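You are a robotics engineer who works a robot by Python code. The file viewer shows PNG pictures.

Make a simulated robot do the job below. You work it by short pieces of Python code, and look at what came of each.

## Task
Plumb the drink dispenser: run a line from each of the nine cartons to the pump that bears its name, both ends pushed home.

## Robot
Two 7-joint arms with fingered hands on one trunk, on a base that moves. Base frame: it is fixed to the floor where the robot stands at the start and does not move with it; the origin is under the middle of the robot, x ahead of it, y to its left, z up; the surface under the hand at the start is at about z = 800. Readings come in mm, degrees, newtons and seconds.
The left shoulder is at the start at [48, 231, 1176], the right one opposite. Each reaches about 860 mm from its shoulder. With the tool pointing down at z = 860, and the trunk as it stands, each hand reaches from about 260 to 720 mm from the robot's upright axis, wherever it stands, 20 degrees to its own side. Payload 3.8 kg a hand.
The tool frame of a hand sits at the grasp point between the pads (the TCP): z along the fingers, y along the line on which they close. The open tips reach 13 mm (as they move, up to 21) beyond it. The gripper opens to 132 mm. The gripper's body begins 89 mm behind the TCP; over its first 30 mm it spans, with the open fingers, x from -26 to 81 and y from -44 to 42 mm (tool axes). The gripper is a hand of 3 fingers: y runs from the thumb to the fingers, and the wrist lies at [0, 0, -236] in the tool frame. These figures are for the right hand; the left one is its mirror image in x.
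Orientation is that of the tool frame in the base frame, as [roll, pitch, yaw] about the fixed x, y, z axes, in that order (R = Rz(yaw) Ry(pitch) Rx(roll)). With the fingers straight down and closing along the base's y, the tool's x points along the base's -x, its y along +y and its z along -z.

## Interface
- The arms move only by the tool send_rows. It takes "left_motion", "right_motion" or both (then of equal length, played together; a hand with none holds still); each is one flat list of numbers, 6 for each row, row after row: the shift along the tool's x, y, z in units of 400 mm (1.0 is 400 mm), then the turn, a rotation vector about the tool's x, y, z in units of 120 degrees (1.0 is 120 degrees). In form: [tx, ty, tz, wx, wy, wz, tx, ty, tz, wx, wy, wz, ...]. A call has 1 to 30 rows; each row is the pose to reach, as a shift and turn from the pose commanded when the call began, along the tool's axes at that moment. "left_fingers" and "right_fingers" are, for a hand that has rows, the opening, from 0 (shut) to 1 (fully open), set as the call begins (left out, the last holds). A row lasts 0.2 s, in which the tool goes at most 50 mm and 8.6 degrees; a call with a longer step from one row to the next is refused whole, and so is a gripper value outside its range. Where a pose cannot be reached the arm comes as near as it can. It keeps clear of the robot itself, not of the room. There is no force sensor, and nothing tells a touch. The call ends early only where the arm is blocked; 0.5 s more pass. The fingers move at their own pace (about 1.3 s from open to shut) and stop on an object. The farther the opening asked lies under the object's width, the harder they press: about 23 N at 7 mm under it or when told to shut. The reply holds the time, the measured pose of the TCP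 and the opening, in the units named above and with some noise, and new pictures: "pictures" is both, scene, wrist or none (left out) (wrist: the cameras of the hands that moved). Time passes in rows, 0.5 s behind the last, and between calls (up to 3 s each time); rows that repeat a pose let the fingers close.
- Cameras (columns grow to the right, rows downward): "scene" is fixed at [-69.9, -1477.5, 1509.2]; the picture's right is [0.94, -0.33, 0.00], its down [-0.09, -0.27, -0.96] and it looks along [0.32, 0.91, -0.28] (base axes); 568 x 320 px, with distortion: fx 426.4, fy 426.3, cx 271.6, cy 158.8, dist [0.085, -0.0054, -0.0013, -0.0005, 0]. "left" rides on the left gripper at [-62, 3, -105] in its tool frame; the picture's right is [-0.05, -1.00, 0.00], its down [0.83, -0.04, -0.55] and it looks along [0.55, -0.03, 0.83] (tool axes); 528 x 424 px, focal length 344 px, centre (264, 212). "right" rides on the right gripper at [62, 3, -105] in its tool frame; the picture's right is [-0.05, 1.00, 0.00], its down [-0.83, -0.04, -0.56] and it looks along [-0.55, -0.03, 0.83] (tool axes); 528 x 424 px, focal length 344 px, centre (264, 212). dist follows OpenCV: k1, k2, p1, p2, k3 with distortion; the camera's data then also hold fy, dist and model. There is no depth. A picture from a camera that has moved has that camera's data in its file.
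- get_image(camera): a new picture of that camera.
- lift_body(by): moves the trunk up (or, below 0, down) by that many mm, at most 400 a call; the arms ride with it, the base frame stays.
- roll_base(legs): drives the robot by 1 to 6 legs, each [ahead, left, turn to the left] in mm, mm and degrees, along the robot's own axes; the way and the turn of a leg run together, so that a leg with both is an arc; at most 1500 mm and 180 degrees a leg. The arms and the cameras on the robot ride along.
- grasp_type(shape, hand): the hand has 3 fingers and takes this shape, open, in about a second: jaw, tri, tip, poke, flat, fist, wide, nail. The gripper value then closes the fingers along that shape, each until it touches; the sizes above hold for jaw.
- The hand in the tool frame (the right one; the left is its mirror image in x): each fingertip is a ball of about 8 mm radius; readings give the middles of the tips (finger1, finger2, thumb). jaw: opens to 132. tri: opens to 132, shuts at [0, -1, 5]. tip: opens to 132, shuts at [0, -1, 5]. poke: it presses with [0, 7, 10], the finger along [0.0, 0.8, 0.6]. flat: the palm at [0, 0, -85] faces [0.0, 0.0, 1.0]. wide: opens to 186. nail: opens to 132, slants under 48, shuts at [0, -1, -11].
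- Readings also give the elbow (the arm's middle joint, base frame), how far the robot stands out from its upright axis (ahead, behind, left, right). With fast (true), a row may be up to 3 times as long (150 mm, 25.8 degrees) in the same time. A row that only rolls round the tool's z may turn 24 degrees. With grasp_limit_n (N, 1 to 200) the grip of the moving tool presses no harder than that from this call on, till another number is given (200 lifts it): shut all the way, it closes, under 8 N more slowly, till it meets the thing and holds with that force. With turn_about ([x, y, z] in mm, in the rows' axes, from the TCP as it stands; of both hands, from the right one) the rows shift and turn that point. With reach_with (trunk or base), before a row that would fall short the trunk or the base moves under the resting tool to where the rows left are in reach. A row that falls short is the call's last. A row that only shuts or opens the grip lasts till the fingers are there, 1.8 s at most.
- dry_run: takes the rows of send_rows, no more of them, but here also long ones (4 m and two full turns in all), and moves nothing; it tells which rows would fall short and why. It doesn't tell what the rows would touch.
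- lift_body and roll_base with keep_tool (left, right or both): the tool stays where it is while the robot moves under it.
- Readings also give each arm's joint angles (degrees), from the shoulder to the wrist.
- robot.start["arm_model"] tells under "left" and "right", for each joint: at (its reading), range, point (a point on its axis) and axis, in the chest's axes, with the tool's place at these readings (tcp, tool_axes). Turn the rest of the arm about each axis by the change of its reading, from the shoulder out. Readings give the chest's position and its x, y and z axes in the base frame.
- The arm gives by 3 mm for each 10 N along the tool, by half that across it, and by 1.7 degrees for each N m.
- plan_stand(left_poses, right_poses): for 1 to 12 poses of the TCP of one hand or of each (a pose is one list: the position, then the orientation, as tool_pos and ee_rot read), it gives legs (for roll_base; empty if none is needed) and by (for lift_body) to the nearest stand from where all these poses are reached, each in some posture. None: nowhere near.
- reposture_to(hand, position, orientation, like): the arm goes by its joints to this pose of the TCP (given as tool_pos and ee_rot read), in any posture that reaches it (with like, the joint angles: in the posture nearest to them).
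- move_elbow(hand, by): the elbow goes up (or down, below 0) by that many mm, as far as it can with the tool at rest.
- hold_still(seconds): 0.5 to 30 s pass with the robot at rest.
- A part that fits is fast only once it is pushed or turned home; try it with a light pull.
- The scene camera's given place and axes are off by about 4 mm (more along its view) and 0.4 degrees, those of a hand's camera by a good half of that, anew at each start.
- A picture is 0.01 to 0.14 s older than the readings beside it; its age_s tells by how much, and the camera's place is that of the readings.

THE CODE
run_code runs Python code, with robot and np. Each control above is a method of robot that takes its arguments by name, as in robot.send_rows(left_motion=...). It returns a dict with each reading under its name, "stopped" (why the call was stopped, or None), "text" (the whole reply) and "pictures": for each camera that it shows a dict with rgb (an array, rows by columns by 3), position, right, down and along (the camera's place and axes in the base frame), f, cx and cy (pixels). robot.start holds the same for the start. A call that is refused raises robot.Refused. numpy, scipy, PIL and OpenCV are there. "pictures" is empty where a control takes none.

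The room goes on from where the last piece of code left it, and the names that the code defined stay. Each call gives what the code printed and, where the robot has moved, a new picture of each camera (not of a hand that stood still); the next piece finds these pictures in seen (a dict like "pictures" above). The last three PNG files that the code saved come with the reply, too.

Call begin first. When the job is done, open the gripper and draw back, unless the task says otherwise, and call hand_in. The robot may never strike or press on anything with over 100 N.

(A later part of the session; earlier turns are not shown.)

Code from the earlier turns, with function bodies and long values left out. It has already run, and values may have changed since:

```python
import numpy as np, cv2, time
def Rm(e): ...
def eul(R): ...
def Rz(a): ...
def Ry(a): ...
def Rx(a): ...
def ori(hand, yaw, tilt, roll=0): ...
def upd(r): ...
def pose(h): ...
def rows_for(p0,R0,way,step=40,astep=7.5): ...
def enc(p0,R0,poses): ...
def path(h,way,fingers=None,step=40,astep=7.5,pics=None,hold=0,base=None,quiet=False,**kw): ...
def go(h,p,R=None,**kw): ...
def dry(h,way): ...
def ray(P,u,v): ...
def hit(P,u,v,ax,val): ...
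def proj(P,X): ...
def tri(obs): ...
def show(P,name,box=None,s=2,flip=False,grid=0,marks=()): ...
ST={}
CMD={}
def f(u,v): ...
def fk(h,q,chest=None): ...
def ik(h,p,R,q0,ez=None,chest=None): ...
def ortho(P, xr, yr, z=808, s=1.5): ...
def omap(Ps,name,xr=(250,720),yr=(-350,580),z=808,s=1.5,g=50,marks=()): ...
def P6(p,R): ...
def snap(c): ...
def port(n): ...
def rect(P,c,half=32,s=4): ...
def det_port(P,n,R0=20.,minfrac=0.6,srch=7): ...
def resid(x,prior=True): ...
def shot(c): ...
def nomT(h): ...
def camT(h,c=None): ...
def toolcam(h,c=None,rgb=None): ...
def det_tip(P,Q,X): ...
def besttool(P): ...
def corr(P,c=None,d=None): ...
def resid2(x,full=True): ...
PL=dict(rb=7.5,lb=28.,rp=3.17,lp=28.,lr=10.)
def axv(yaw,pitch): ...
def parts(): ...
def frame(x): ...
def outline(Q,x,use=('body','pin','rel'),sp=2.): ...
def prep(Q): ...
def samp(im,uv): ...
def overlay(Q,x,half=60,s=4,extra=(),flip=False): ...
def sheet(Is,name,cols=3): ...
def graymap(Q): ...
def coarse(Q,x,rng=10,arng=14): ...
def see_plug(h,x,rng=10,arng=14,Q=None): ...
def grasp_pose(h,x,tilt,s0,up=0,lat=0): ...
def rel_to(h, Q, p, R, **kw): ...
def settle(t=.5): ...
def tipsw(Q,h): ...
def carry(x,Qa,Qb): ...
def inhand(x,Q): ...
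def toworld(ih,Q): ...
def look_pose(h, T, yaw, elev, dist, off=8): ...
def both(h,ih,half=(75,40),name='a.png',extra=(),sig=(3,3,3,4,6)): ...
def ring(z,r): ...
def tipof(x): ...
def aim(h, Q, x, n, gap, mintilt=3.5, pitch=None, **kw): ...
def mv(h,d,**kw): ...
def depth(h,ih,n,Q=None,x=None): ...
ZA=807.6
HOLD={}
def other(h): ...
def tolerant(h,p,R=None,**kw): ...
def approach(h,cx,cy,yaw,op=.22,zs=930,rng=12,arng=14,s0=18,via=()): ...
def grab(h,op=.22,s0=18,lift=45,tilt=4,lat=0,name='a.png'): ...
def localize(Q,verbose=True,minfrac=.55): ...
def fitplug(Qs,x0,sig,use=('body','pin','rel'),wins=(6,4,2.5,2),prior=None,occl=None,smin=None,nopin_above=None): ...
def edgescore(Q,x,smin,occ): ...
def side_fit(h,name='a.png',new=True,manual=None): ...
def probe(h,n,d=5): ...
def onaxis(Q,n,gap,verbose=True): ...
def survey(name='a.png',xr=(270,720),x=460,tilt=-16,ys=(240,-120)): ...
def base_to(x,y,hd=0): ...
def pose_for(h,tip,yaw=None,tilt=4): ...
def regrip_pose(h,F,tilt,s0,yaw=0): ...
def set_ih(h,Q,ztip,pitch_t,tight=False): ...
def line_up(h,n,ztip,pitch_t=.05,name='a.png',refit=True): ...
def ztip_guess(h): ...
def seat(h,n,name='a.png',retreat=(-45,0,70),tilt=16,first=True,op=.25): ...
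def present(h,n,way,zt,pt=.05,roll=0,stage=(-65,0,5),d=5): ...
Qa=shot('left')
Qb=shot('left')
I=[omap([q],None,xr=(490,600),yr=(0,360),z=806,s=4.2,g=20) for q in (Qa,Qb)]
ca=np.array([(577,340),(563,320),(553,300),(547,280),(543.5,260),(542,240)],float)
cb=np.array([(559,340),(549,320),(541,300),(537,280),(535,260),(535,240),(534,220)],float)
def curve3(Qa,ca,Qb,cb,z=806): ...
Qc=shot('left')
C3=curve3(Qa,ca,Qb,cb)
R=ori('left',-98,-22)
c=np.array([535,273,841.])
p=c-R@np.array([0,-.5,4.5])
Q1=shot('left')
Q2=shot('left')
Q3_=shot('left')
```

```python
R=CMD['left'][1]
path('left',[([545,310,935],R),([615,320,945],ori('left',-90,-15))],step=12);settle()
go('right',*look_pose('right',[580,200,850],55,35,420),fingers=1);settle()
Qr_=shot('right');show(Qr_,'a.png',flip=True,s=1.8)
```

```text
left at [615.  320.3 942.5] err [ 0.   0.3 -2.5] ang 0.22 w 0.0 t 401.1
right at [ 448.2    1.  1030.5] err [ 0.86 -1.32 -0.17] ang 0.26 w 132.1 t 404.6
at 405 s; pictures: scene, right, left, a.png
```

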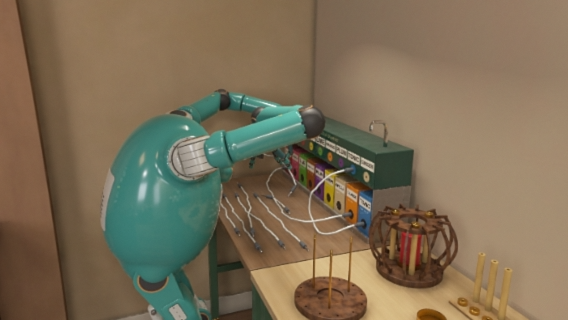

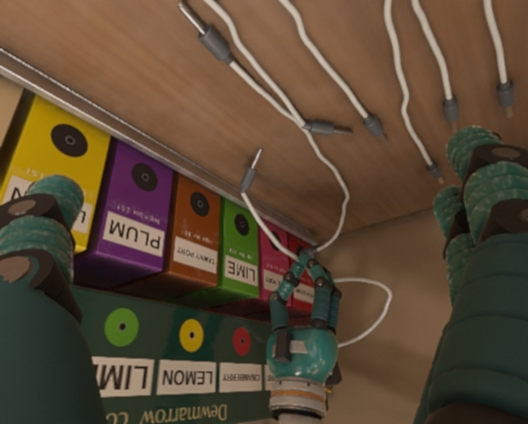

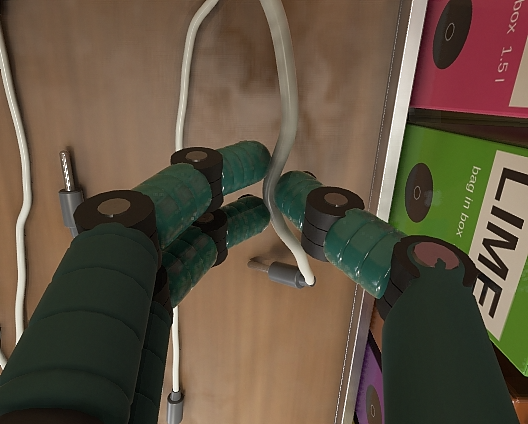

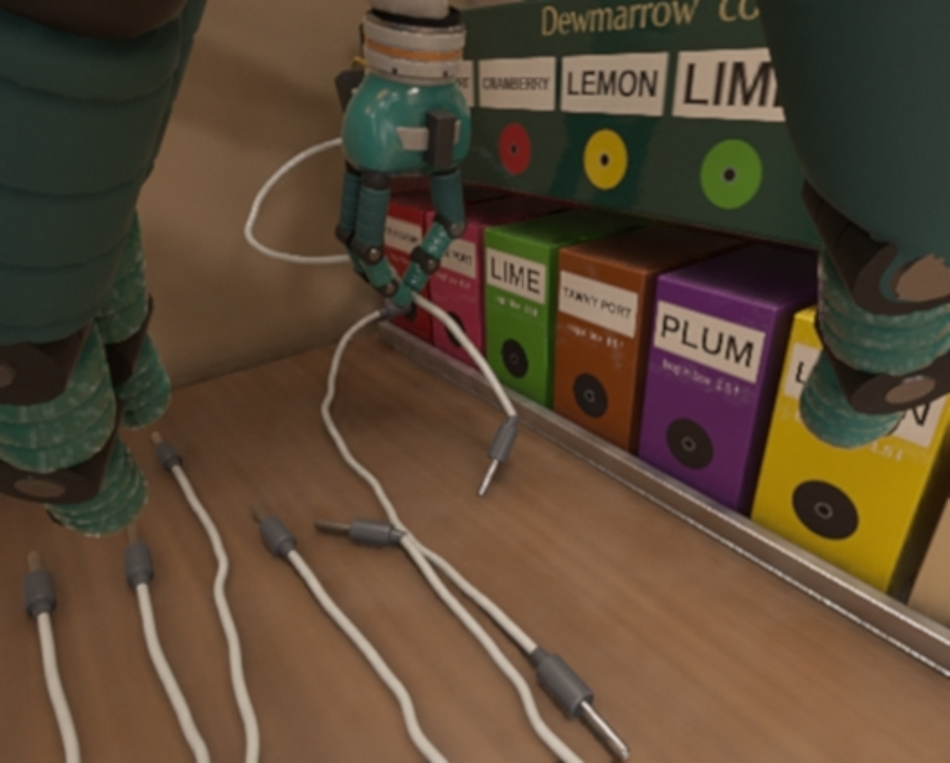

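```python
R=CMD['left'][1]
path('left',[([620,315,905],R),([630,335,870],R),([630,345,850],R)],step=8);settle()
Qr_=shot('right');I1=show(Qr_,None,flip=True,s=1.3)
go('left',CMD['left'][0],fingers=.25,hold=4,grasp_limit_n=200)
path('left',[([625,325,900],R),([600,260,950],ori('left',-90,0))],step=20);settle()
Qr_=shot('right');sheet([I1,show(Qr_,None,flip=True,s=1.3)],'a.png')
Ql_=shot('left');omap([Ql_],'b.png',xr=(470,700),yr=(20,360),s=3,g=20)
```

```text
left at [628.9 344.5 849.6] err [-1.1 -0.5 -0.4] ang 0.20 w 0.0 t 408.4
left at [629.  344.4 850. ] err [-1.  -0.6  0. ] ang 0.22 w 32.7 t 410.6
left at [599.9 259.8 950.1] err [-0.1 -0.2  0.1] ang 0.28 w 32.7 t 412.8
at 413 s; pictures: scene, left, a.png, b.png
```

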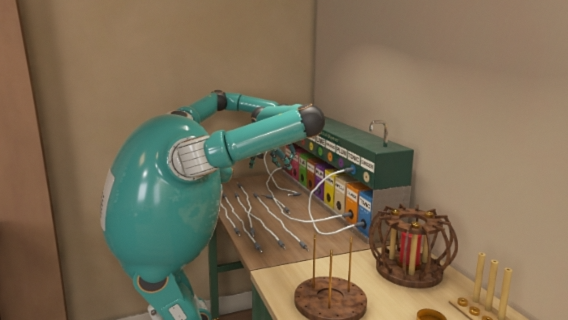

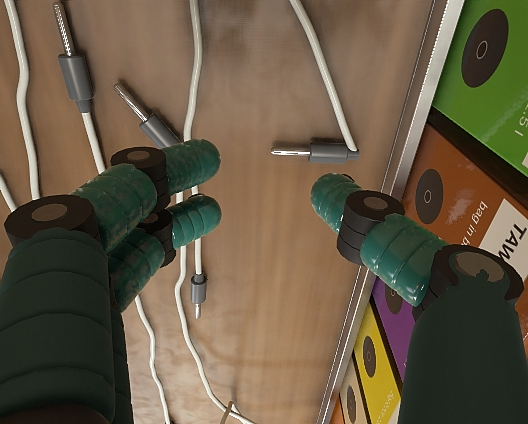

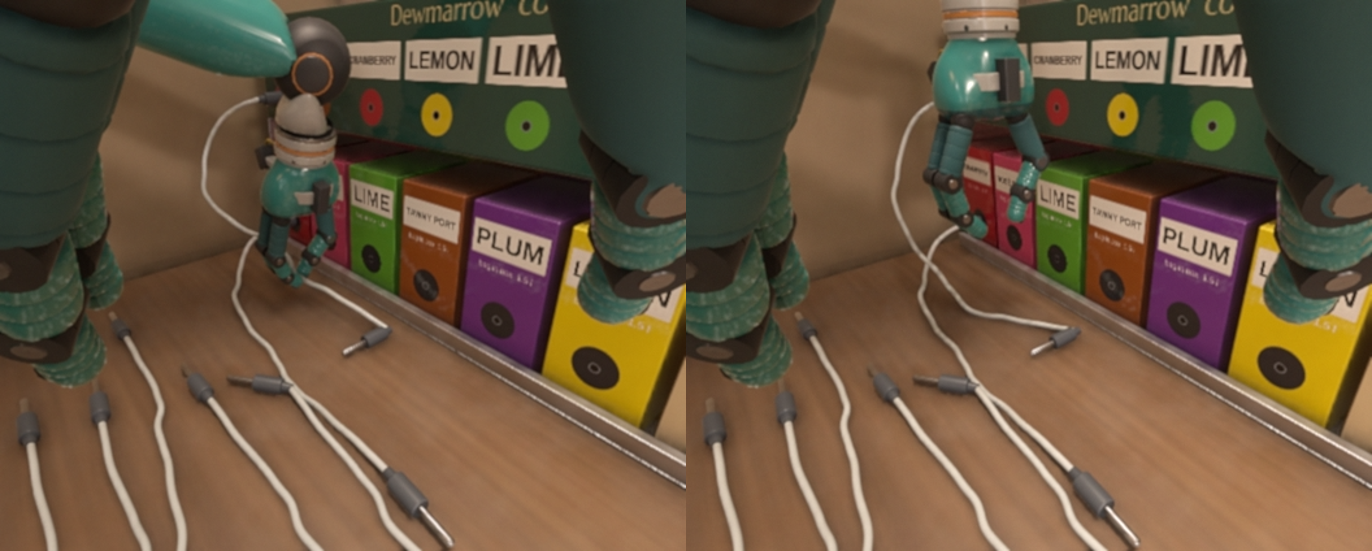

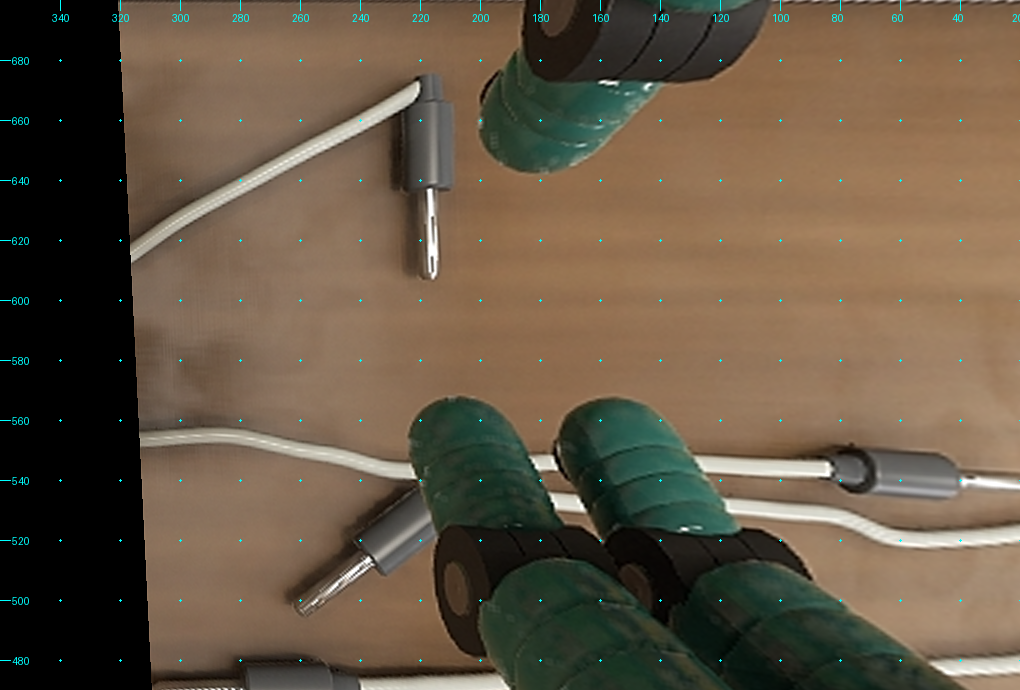

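```python
REV=[0]
def grasp_pose(h,x,tilt,s0,up=0,lat=0):
    R=ori(h,x[3]+180*REV[0],tilt);Fm=frame(np.r_[x[:4],0])
    c=x[:3]-s0*Fm[:,0]+lat*Fm[:,1];c[2]=x[2]+0.8+12*np.sin(np.radians(abs(tilt)))+up
    return c-R@np.array([0,-.5,4.6]),R
def put_down(h,cx,cy,yaw,op=.25,up=50):
    ih=HOLD[h]['ih'];p,R=CMD[h];a=R@ih[1];R=Rz(yaw-np.degrees(np.arctan2(a[1],a[0])))@R
    c=R@(ih[0]-14*ih[1]);q=np.array([cx-c[0],cy-c[1],816.])
    path(h,[(np.r_[q[:2],max(p[2],850)],R)],step=18,quiet=True);go(h,q,R,step=8)
    go(h,q,R,fingers=op,hold=3,quiet=True);go(h,q+[0,0,up],R,step=12,quiet=True);settle()
go('right',[450,-150,1100],ori('right',0,0),quiet=True)
REV[0]=1
approach('left',651,217,180,s0=14,via=[([590,230,940],ori('left',-40,4))])
grab('left',s0=14,lift=30,name='b.png')
REV[0]=0
put_down('left',615,205,-80)
Ql_=shot('left');show(Ql_,'a.png',flip=True,s=1.5)
```

```text
left at [651.7 217.1 856.6] err [ 1.02  0.6  -2.23] ang 0.10 w 52.6 t 419.4
 plug [636.49 218.18 807.97 179.4   -0.06] sc 0.82 med 0.39 inl 58/80
 elbow [391.1, 361.3, 1188.4]
 plug [635.81 218.6  808.49 180.01  -0.13] sc 0.44 med 0.44 inl 65/89
left at [649.3 216.9 816. ] err [0.19 0.09 0.49] ang 0.09 w 29.3 t 422.6
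left at [649.7 217.8 816.1] err [0.59 0.99 0.59] ang 0.51 w 13.1 t 424.6
 closed [-13.8    1.37   6.72] [-0.99  0.07 -0.07] tips [[-12.1, 0.9, 3.5], [11.8, 8.2, 3.5], [0.8, -23.1, 2.5]]
left at [649.4 216.5 844.2] err [ 0.29 -0.31 -1.31] ang 0.09 w 12.6 t 425.9
 lifted [-12.44   0.58   6.61] [-1.    0.07 -0.07] med 0.41 inl 33
left at [616.4 202.2 817.2] err [ 0.77 -0.83  1.2 ] ang 0.25 w 12.5 t 430.7
at 435 s; pictures: scene, right, left, b.png, a.png
```

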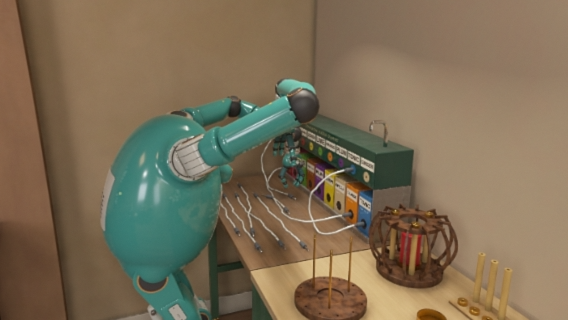

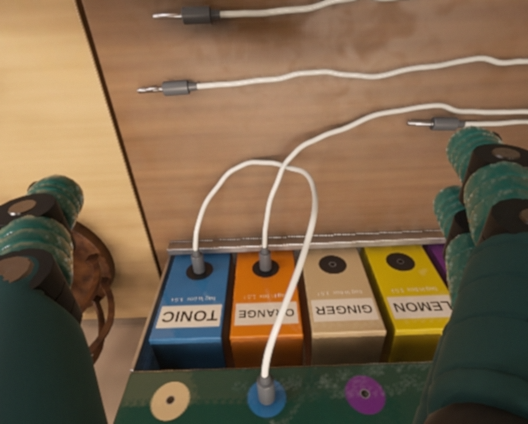

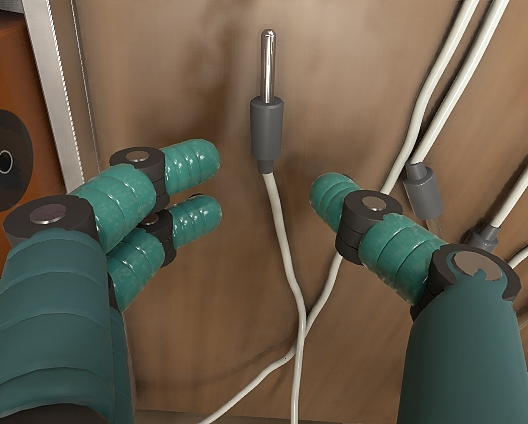

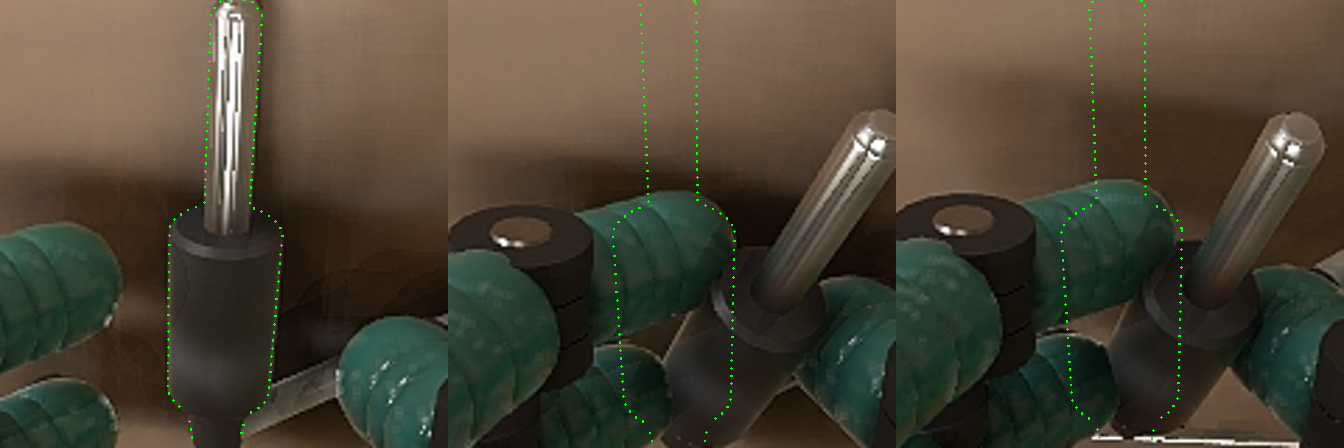

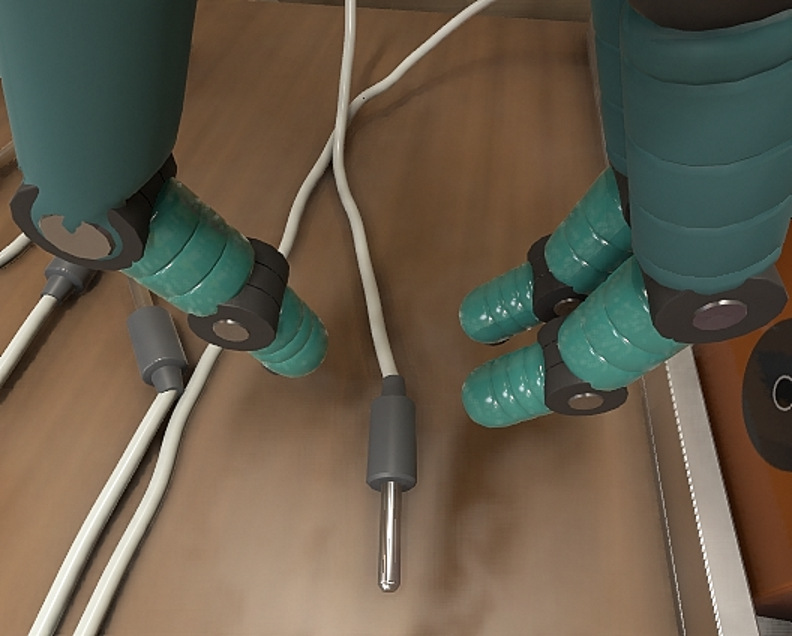

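```python
Q,x,inf=see_plug('left',np.r_[617,190,ZA,-80,0],12,14,Q=Ql_)
c=x[:3]-14*axv(x[3],0)
approach('left',c[0],c[1],x[3],zs=900,via=[([612,205,900],ori('left',10,4))])
grab('left',s0=17.5)
```

```text
plug [618.49 187.49 807.35 -81.77   0.05] sc 1.15 med 0.23 inl 76/78
left at [614.8 204.9 857.3] err [-0.57 -0.65 -1.53] ang 0.20 w 51.9 t 441.3
 plug [617.71 187.53 807.35 -82.34   0.03] sc 1.15 med 0.31 inl 73/83
 elbow [377.3, 380.4, 1183.1]
 plug [618.41 188.38 807.49 -82.19   0.04] sc 1.06 med 0.24 inl 81/92
left at [614.  203.7 815.5] err [-0.75 -1.06  2.3 ] ang 0.16 w 29.0 t 444.5
left at [614.5 203.7 814.6] err [-0.25 -1.06  1.4 ] ang 0.21 w 13.9 t 446.5
 closed [16.17 -1.21  7.66] [ 1.   -0.03  0.07] tips [[-11.9, 12.1, 4.5], [12.4, 12.0, 5.3], [-0.7, -13.7, 3.2]]
left at [615.7 203.7 857.1] err [ 0.95 -1.06 -1.1 ] ang 0.16 w 13.8 t 448.2
 lifted [16.56 -1.25  8.3 ] [ 1.   -0.03  0.06] med 0.44 inl 80
at 449 s; pictures: scene, left, a.png
```

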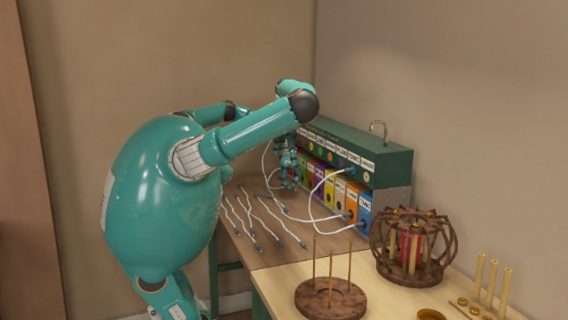

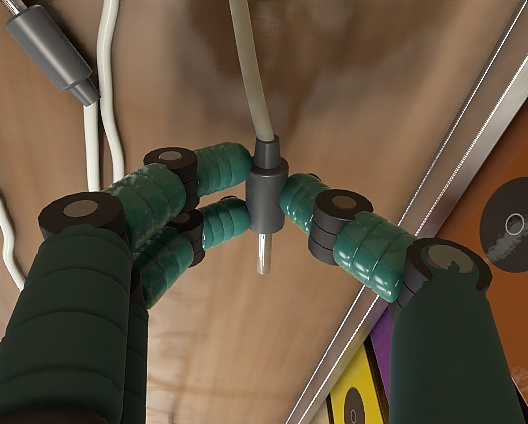

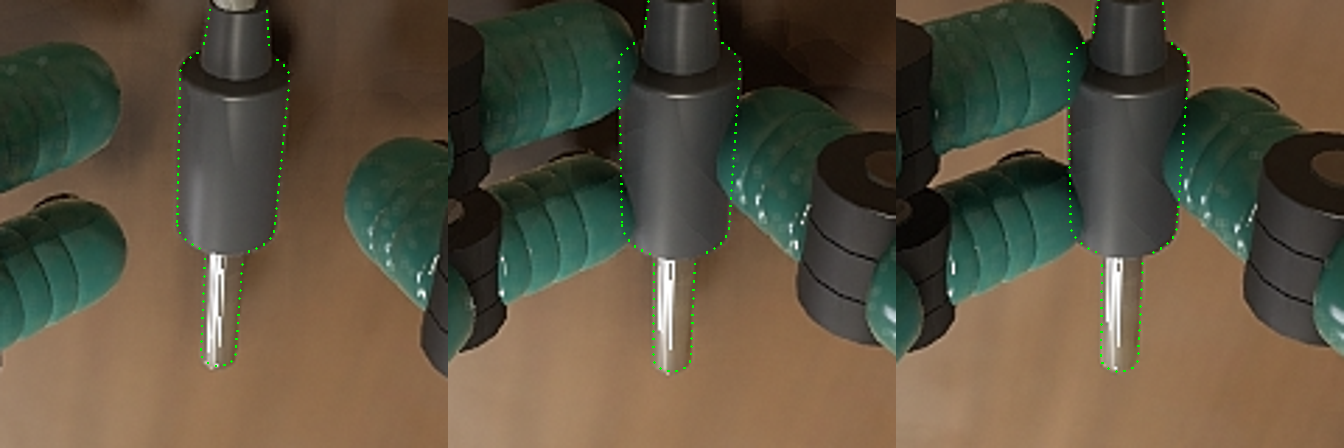

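```python
present('left','c7',[([600,235,885],ori('left',-50,4)),([595,310,885],ori('left',-5,4))],10.1,.06,roll=6,stage=(-65,-5,15))
```

```text
every row is in reach
left at [605.6 388.4 874.9] err [0.89 0.83 0.18] ang 0.28 w 13.8 t 452.3
 elbow [315.6, 433.1, 1209.0]
 loc left ['c7'] [0.14 1.53 0.36] res 0.1
 mono tip [45.44 -2.43 10.43] [ 1.   -0.03  0.07] -> tip [45.12 -2.41 10.1 ] med 0.25
 mono tip [45.24 -2.21 10.23] [ 1.   -0.03  0.07] -> tip [45.11 -2.2  10.1 ] med 0.30
 tip-port [-8.2  -0.27  0.9 ] [-0.05  0.38]
 loc left ['c7'] [ 0.8  -0.13  0.94] res 0.1
 tip-port [-4.51  0.33  0.13] [-0.1   0.28]
left at [673.5 392.3 859. ] err [-1.46  0.03 -1.71] ang 0.26 w 13.8 t 458.6
 loc left ['c7', 'c8'] [0.54 0.2  1.27] res 0.8
 commanded 9.5 advanced 9.4 tip-port [ 4.99 -0.16  0.14] w 13.8
at 459 s; pictures: scene, left, a.png
```

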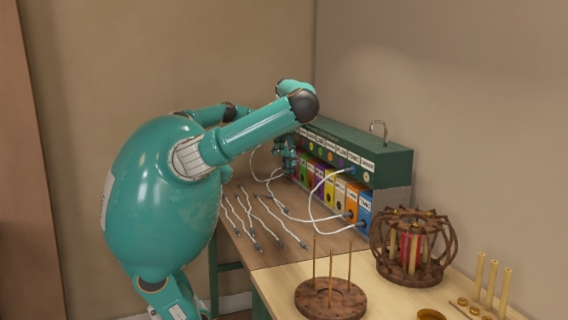

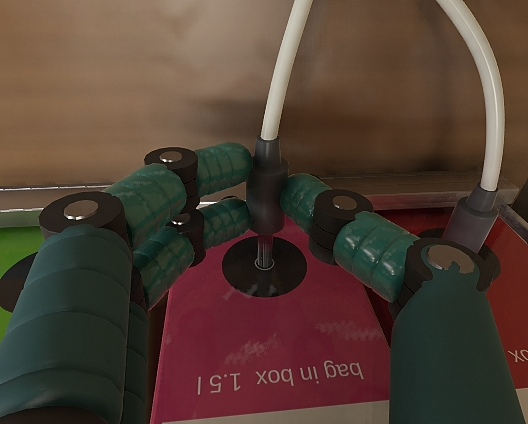

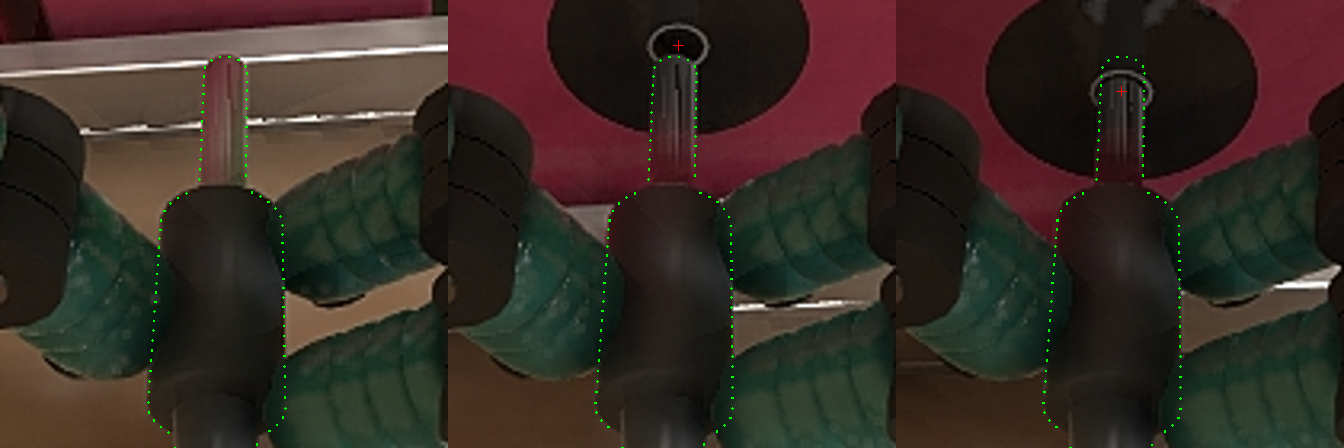

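```python
g=seat('left','c7',retreat=(-35,-50,70),name='b.png')
if g<1:
    HOLD['left']['roll']=0
    path('left',[([620,270,1000],ori('left',0,10)),([540,240,1100],ori('left',0,0))],quiet=True)
    SA,SB=survey(ys=(230,-110))
```

```text
depth [16.37  0.13  0.21]
 gap 12.03 dy 0.02 yaw -0.4 med 0.25 inl 87/104 tool [-25.94  -1.61   6.77]
 gap 12.25 dy 0.00 yaw -0.1 med 0.21 inl 65/86 tool [-37.14  -0.79   4.04]
 tips [[-11.8, 9.6, 3.6], [11.7, 14.1, 5.6], [0.1, -12.6, 3.2]]
   gap 1.49 lag 3.7
   gap -0.23 lag 4.0
   gap 0.28 lag 5.1
   gap -0.28 lag 6.2
   gap -0.19 lag 7.7
 gap 0.23 dy -0.05 yaw 0.3 med 0.31 inl 77/89 tool [-20.47  -1.67   3.74]
c7 final gap 0.23
elbow [295.4, 416.5, 1291.5]
at 489 s; pictures: scene, right, left, b.png, a.png
```

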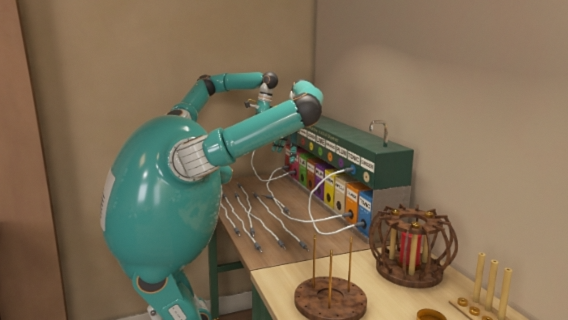

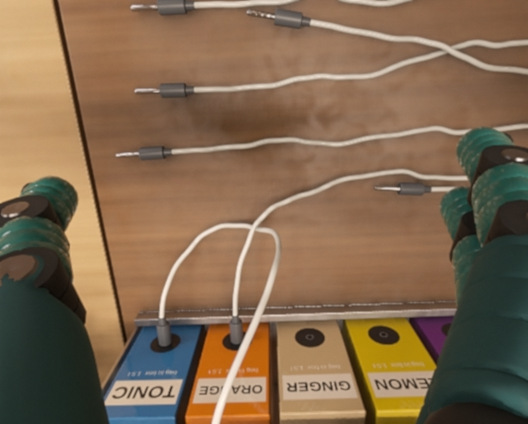

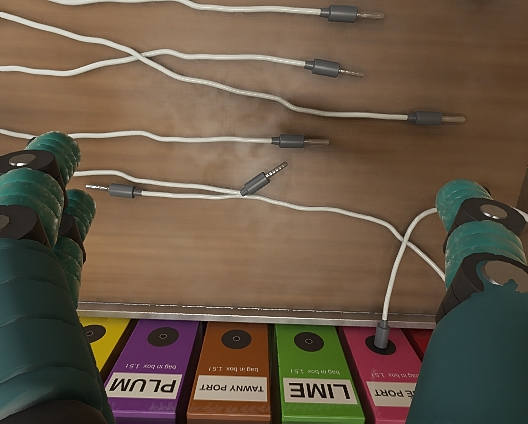

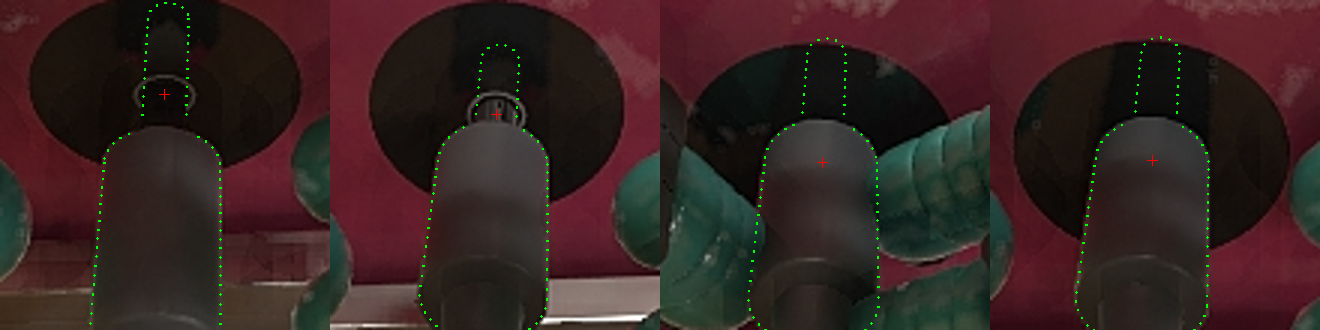

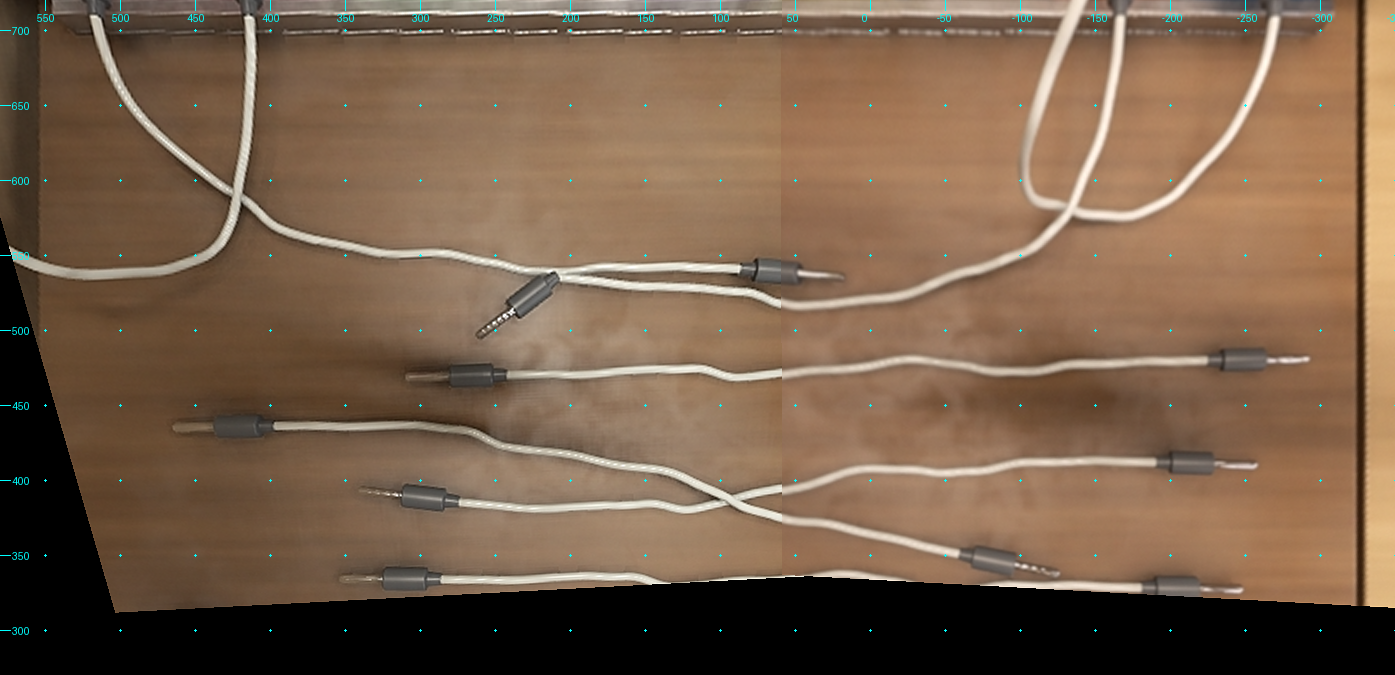

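```python
REV[0]=1
Q1,x=approach('left',524,227,130,s0=15.5)
Fm=frame(x)
def ballmarks(h,x,s0,w,lat=0,rev=0):
    p,R=grasp_pose(h,x,4,s0,lat=lat)
    return [p+R@np.array(t) for t in([12,w/2+7.5,5],[-12,w/2+7.5,5],[0,-w/2-8.5,4])]
omap([Q1],'a.png',xr=(480,580),yr=(170,300),z=804,s=7,g=10,marks=ballmarks('left',x,15.5,21))
```

```text
left at [525.7 225.4 857.2] err [ 1.33 -0.38 -1.63] ang 0.42 w 52.0 t 491.2
 plug [514.03 237.72 807.72 127.51  -0.05] sc 1.06 med 0.18 inl 74/80
 elbow [314.8, 432.4, 1205.1]
at 492 s; pictures: scene, left, a.png
```

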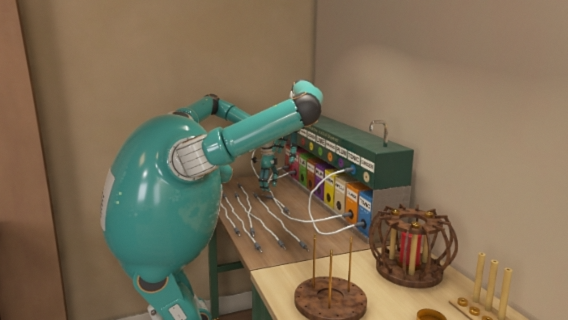

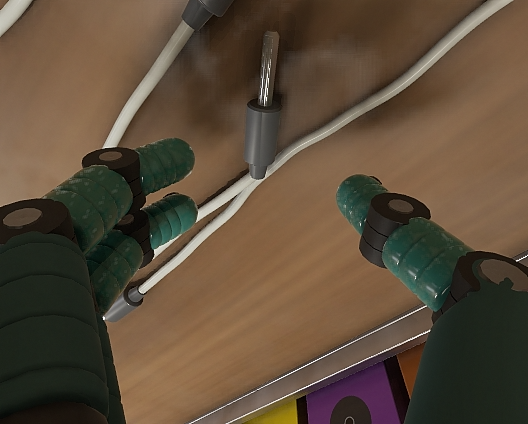

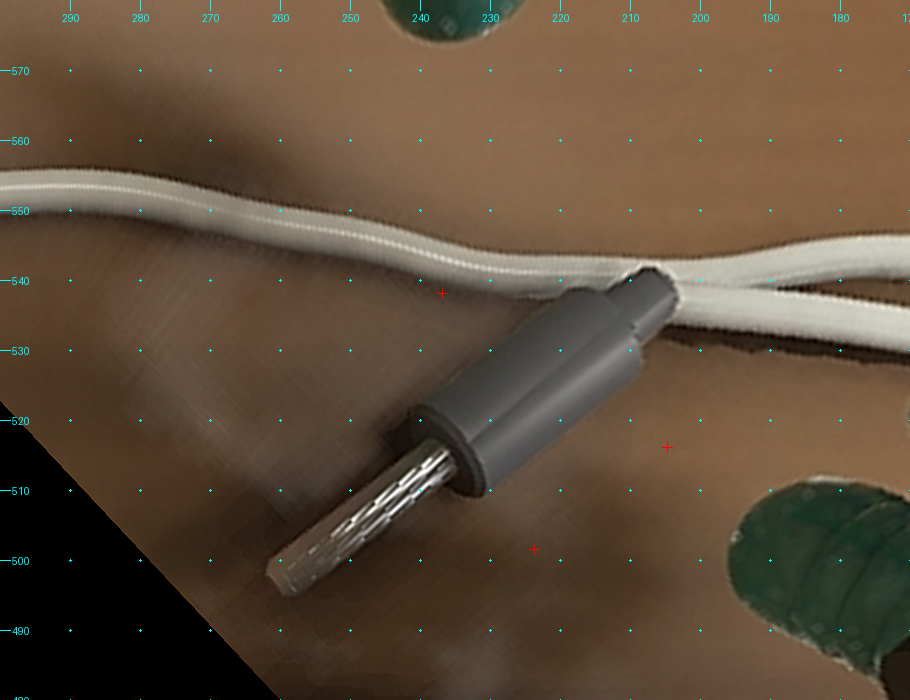

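```python
grab('left',op=.18,s0=16,lat=3.3,lift=35)
REV[0]=0
```

```text
plug [516.5  234.06 807.97 126.85  -0.08] sc 1.00 med 0.52 inl 53/85
Traceback (most recent call last):
  File "code67", line 2, in <module>
    grab('left',op=.18,s0=16,lat=3.3,lift=35)
    ~~~~^^^^^^^^^^^^^^^^^^^^^^^^^^^^^^^^^^^^^
  File "code38", line 18, in grab
    assert np.linalg.norm(x2[:2]-x[:2])<4 and inf['inl']>25,'plug fit unsure'
           ^^^^^^^^^^^^^^^^^^^^^^^^^^^^^^^^^^^^^^^^^^^^^^^^
AssertionError: plug fit unsure
at 493 s; pictures: scene, left
```

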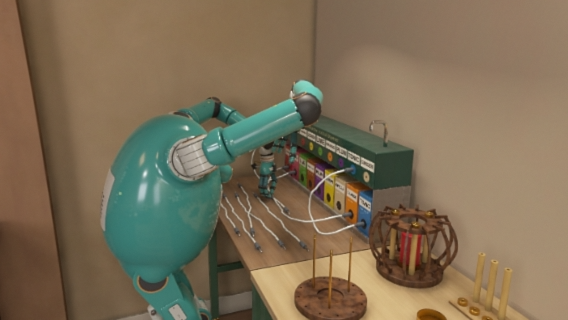

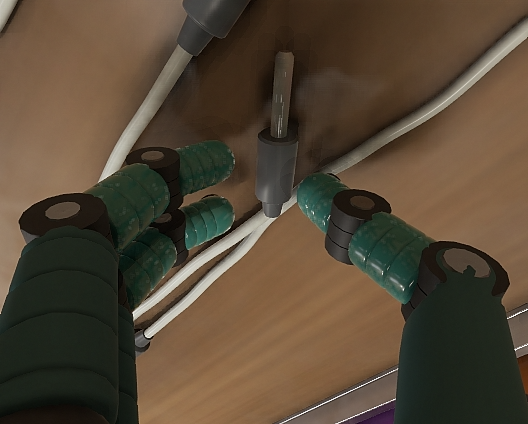

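```python
Q2=shot('left');x=HOLD['left']['x']
x2,inf=fitplug([Q2],x,[2,2,.7,3,1.5],wins=(4,3,2));print(x,x2,inf['med'],inf['inl'])
sheet([overlay(Q2,x,90,3),overlay(Q2,x2,90,3)],'a.png')
```

```text
[514.03 237.72 807.72 127.51  -0.05] [513.47 237.67 808.23 127.42  -0.43] 0.37478222814440665 152
at 493 s; pictures: a.png
```

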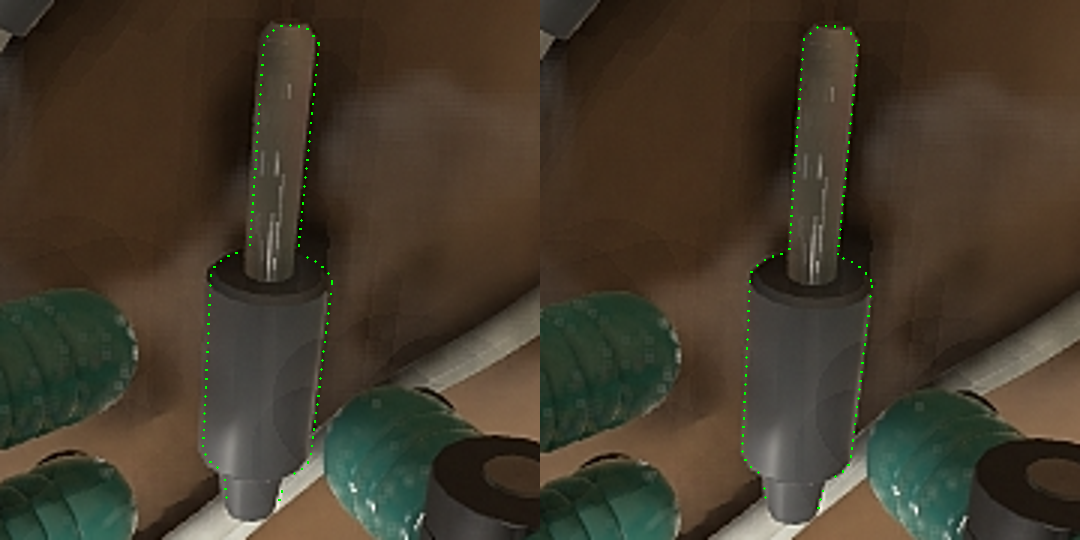

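```python
def grab(h,op=.22,s0=17.5,lift=45,tilt=4,lat=0,name='a.png',skip=False):
    Q1,x=HOLD[h]['Q1'],HOLD[h]['x']
    if not skip: rel_to(h,Q1,*grasp_pose(h,x,tilt,s0,up=14,lat=lat),step=15,fingers=op,hold=2,quiet=True);settle()
    Q2=shot(h);x2,inf=fitplug([Q2],x,[2,2,.5,3,.5],use=('body','rel'),wins=(6,4,3,2));print(' close',x2,'med %.2f inl %d/%d'%(inf['med'],inf['inl'],inf['n']))
    if not(np.linalg.norm(x2[:2]-x[:2])<3 and inf['inl']>25):
        sheet([overlay(Q2,x,80,2.8),overlay(Q2,x2,80,2.8)],name);raise RuntimeError('plug fit unsure')
    p,R=grasp_pose(h,x2,tilt,s0,up=0,lat=lat);p[2]=812.2+12*np.sin(np.radians(tilt-4))
    rel_to(h,Q2,p,R,step=5)
    go(h,CMD[h][0],fingers=0,hold=4);Q3=shot(h)
    x3,inf=fitplug([Q3],x2+np.r_[lat*frame(x2)[:,1],0,0],[3,3,.3,4,.5],wins=(8,5,3,2));ih=inhand(x3,Q3);print(' closed',*ih,'tips',ST[h+'_fingertips'])
    go(h,CMD[h][0]+[0,0,lift],step=8,quiet=True);settle();Q4=shot(h)
    x0=toworld(ih,Q4);x4,inf=fitplug([Q4],x0,[2,2,1,4,2]);ih4=inhand(x4,Q4);print(' lifted',*ih4,'med %.2f inl %d'%(inf['med'],inf['inl']),'w',ST[h+'_width'])
    print(' tip z table %.1f lifted %.1f'%tuple((i[0]+PL['lp']*i[1])[2] for i in(ih,ih4)))
    sheet([overlay(Q2,x2,75,2.6),overlay(Q3,x3,75,2.6),overlay(Q4,x4,75,2.6)],name)
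    HOLD[h].update(ih=ih4,ih_table=ih)
    assert ST[h+'_width']>8,'nothing held'
    return ih4
REV[0]=1
grab('left',op=.18,s0=16,lat=3.3,lift=35,skip=True)
REV[0]=0
```

```text
close [513.82 237.63 807.91 126.57  -0.14] med 0.23 inl 81/91
left at [521.3 222.9 817.4] err [ 1.14 -0.2   4.95] ang 0.63 w 24.1 t 494.7
left at [522.3 223.4 815.6] err [2.14 0.3  3.15] ang 0.63 w 13.0 t 496.8
 closed [-13.89   4.47   7.22] [-1.   -0.05 -0.07] tips [[-12.0, 7.5, 3.5], [12.2, 8.2, 5.4], [0.3, -18.2, 2.9]]
 lifted [-14.1    3.75   7.38] [-1.    0.04 -0.08] med 0.64 inl 30 w 0.0
 tip z table 5.1 lifted 5.2
Traceback (most recent call last):
  File "code69", line 20, in <module>
    grab('left',op=.18,s0=16,lat=3.3,lift=35,skip=True)
    ~~~~^^^^^^^^^^^^^^^^^^^^^^^^^^^^^^^^^^^^^^^^^^^^^^^
  File "code69", line 17, in grab
    assert ST[h+'_width']>8,'nothing held'
           ^^^^^^^^^^^^^^^^
AssertionError: nothing held
at 499 s; pictures: scene, left, a.png
```

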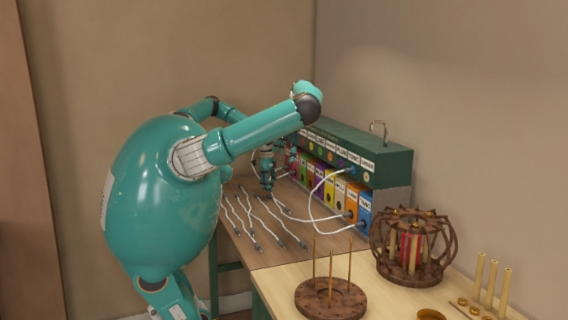

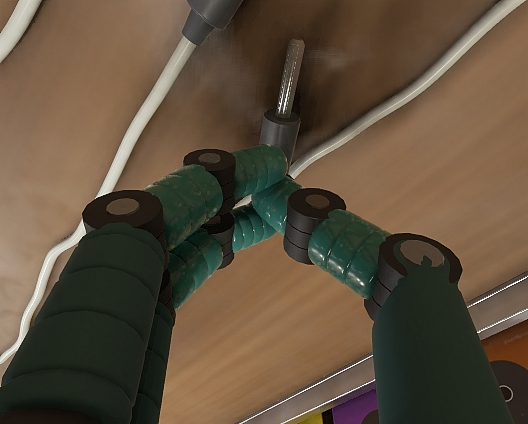

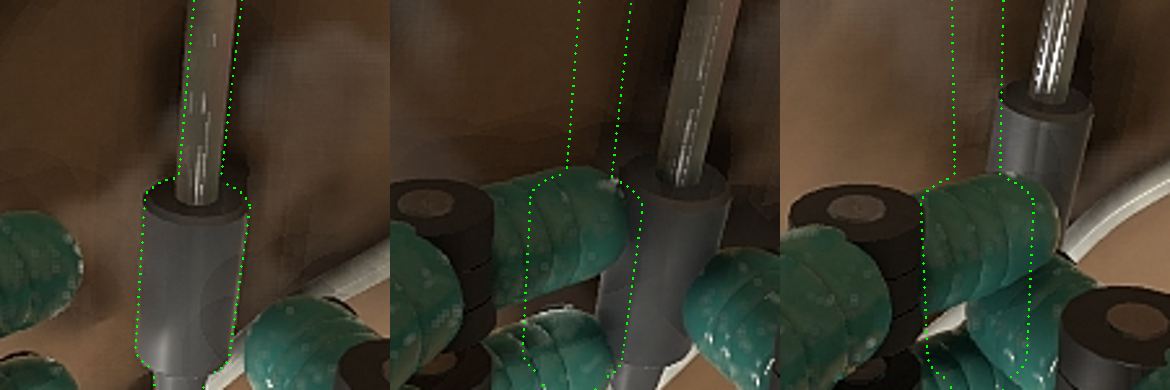

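```python
REV[0]=0
go('left',[520,260,900],ori('left',-20,0),fingers=1);upd(robot.grasp_type(shape='wide',hand='left'))
go('left',[520,275,915],ori('left',0,0));settle();Qa=shot('left')
go('left',[600,275,915],ori('left',0,-18));settle();Qb=shot('left')
print(Qa['position'],Qb['position'])
I=[omap([q],None,xr=(490,620),yr=(130,450),z=803,s=4,g=20) for q in (Qa,Qb)]
sheet(I,'a.png',1)
```

```text
left at [518.5 260.8 899.9] err [-1.5  0.8 -0.1] ang 0.30 w 131.8 t 500.2
left at [520.1 274.4 913.5] err [ 0.1 -0.6 -1.5] ang 0.32 w 184.7 t 502.2
left at [600.4 274.6 913.8] err [ 0.4 -0.4 -1.2] ang 0.16 w 184.8 t 504.3
[ 454.37  270.81 1019.19] [ 570.86  271.24 1034.93]
at 505 s; pictures: scene, left, a.png
```

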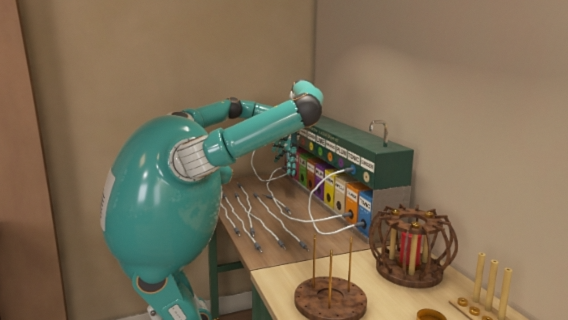

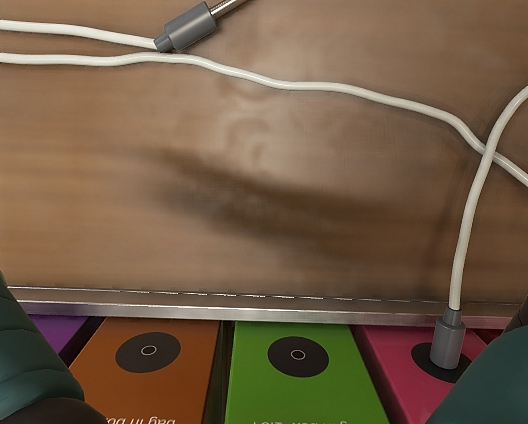

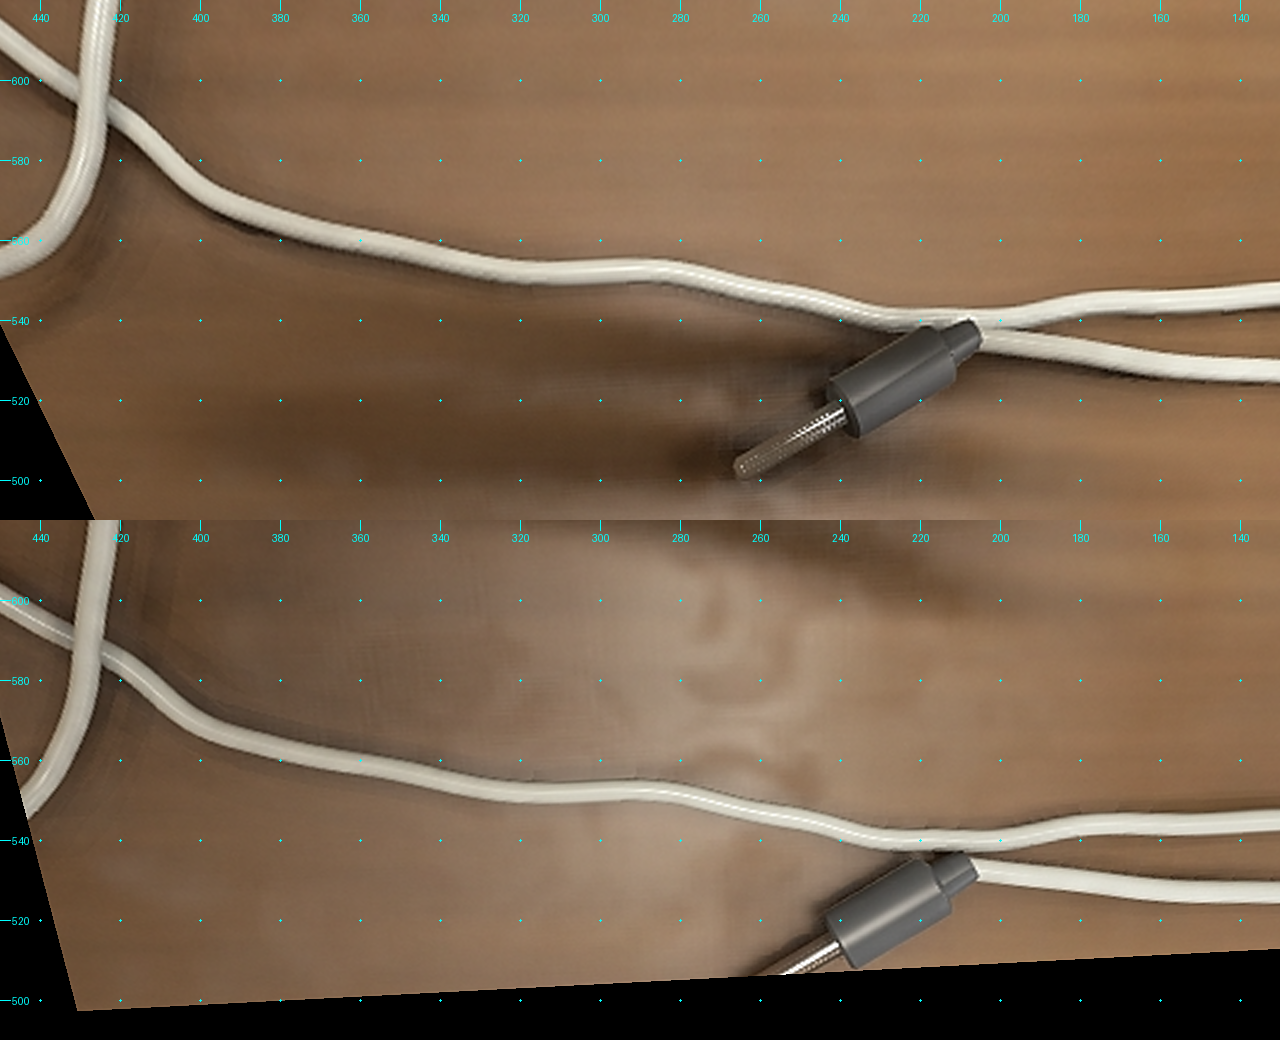

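```python
go('left',[560,270,915],ori('left',30,0),quiet=True);upd(robot.grasp_type(shape='jaw',hand='left'))
R=ori('left',90,0)
path('left',[([555,290,890],R),([552,300,840],R)],fingers=.2,step=15);settle();Q1=shot('left')
rel_to('left',Q1,np.array([552,300,813.]),R,step=6)
go('left',CMD['left'][0],fingers=0,hold=8,grasp_limit_n=7);Q2=shot('left');print(ST['left_fingertips'])
mv('left',[10,0,14],step=5);settle();Q3_=shot('left')
sheet([show(q,None,box=(140,60,400,330),s=1.6,flip=True) for q in (Q1,Q2,Q3_)],'a.png')
```

```text
left at [550.9 302.3 838.8] err [-1.1  2.3 -1.2] ang 0.20 w 26.5 t 510.8
left at [551.5 299.1 814.9] err [-1.01  0.35  1.12] ang 0.34 w 27.1 t 512.6
left at [552.  299.1 815.4] err [-0.51  0.35  1.62] ang 0.34 w 0.0 t 514.9
[[-11.7, 3.8, 6.6], [12.0, 3.8, 6.8], [-0.3, -7.3, 5.1]]
left at [562.5 297.8 827. ] err [-0.01 -0.95 -0.78] ang 0.24 w 0.0 t 516.4
at 518 s; pictures: scene, left, a.png
```

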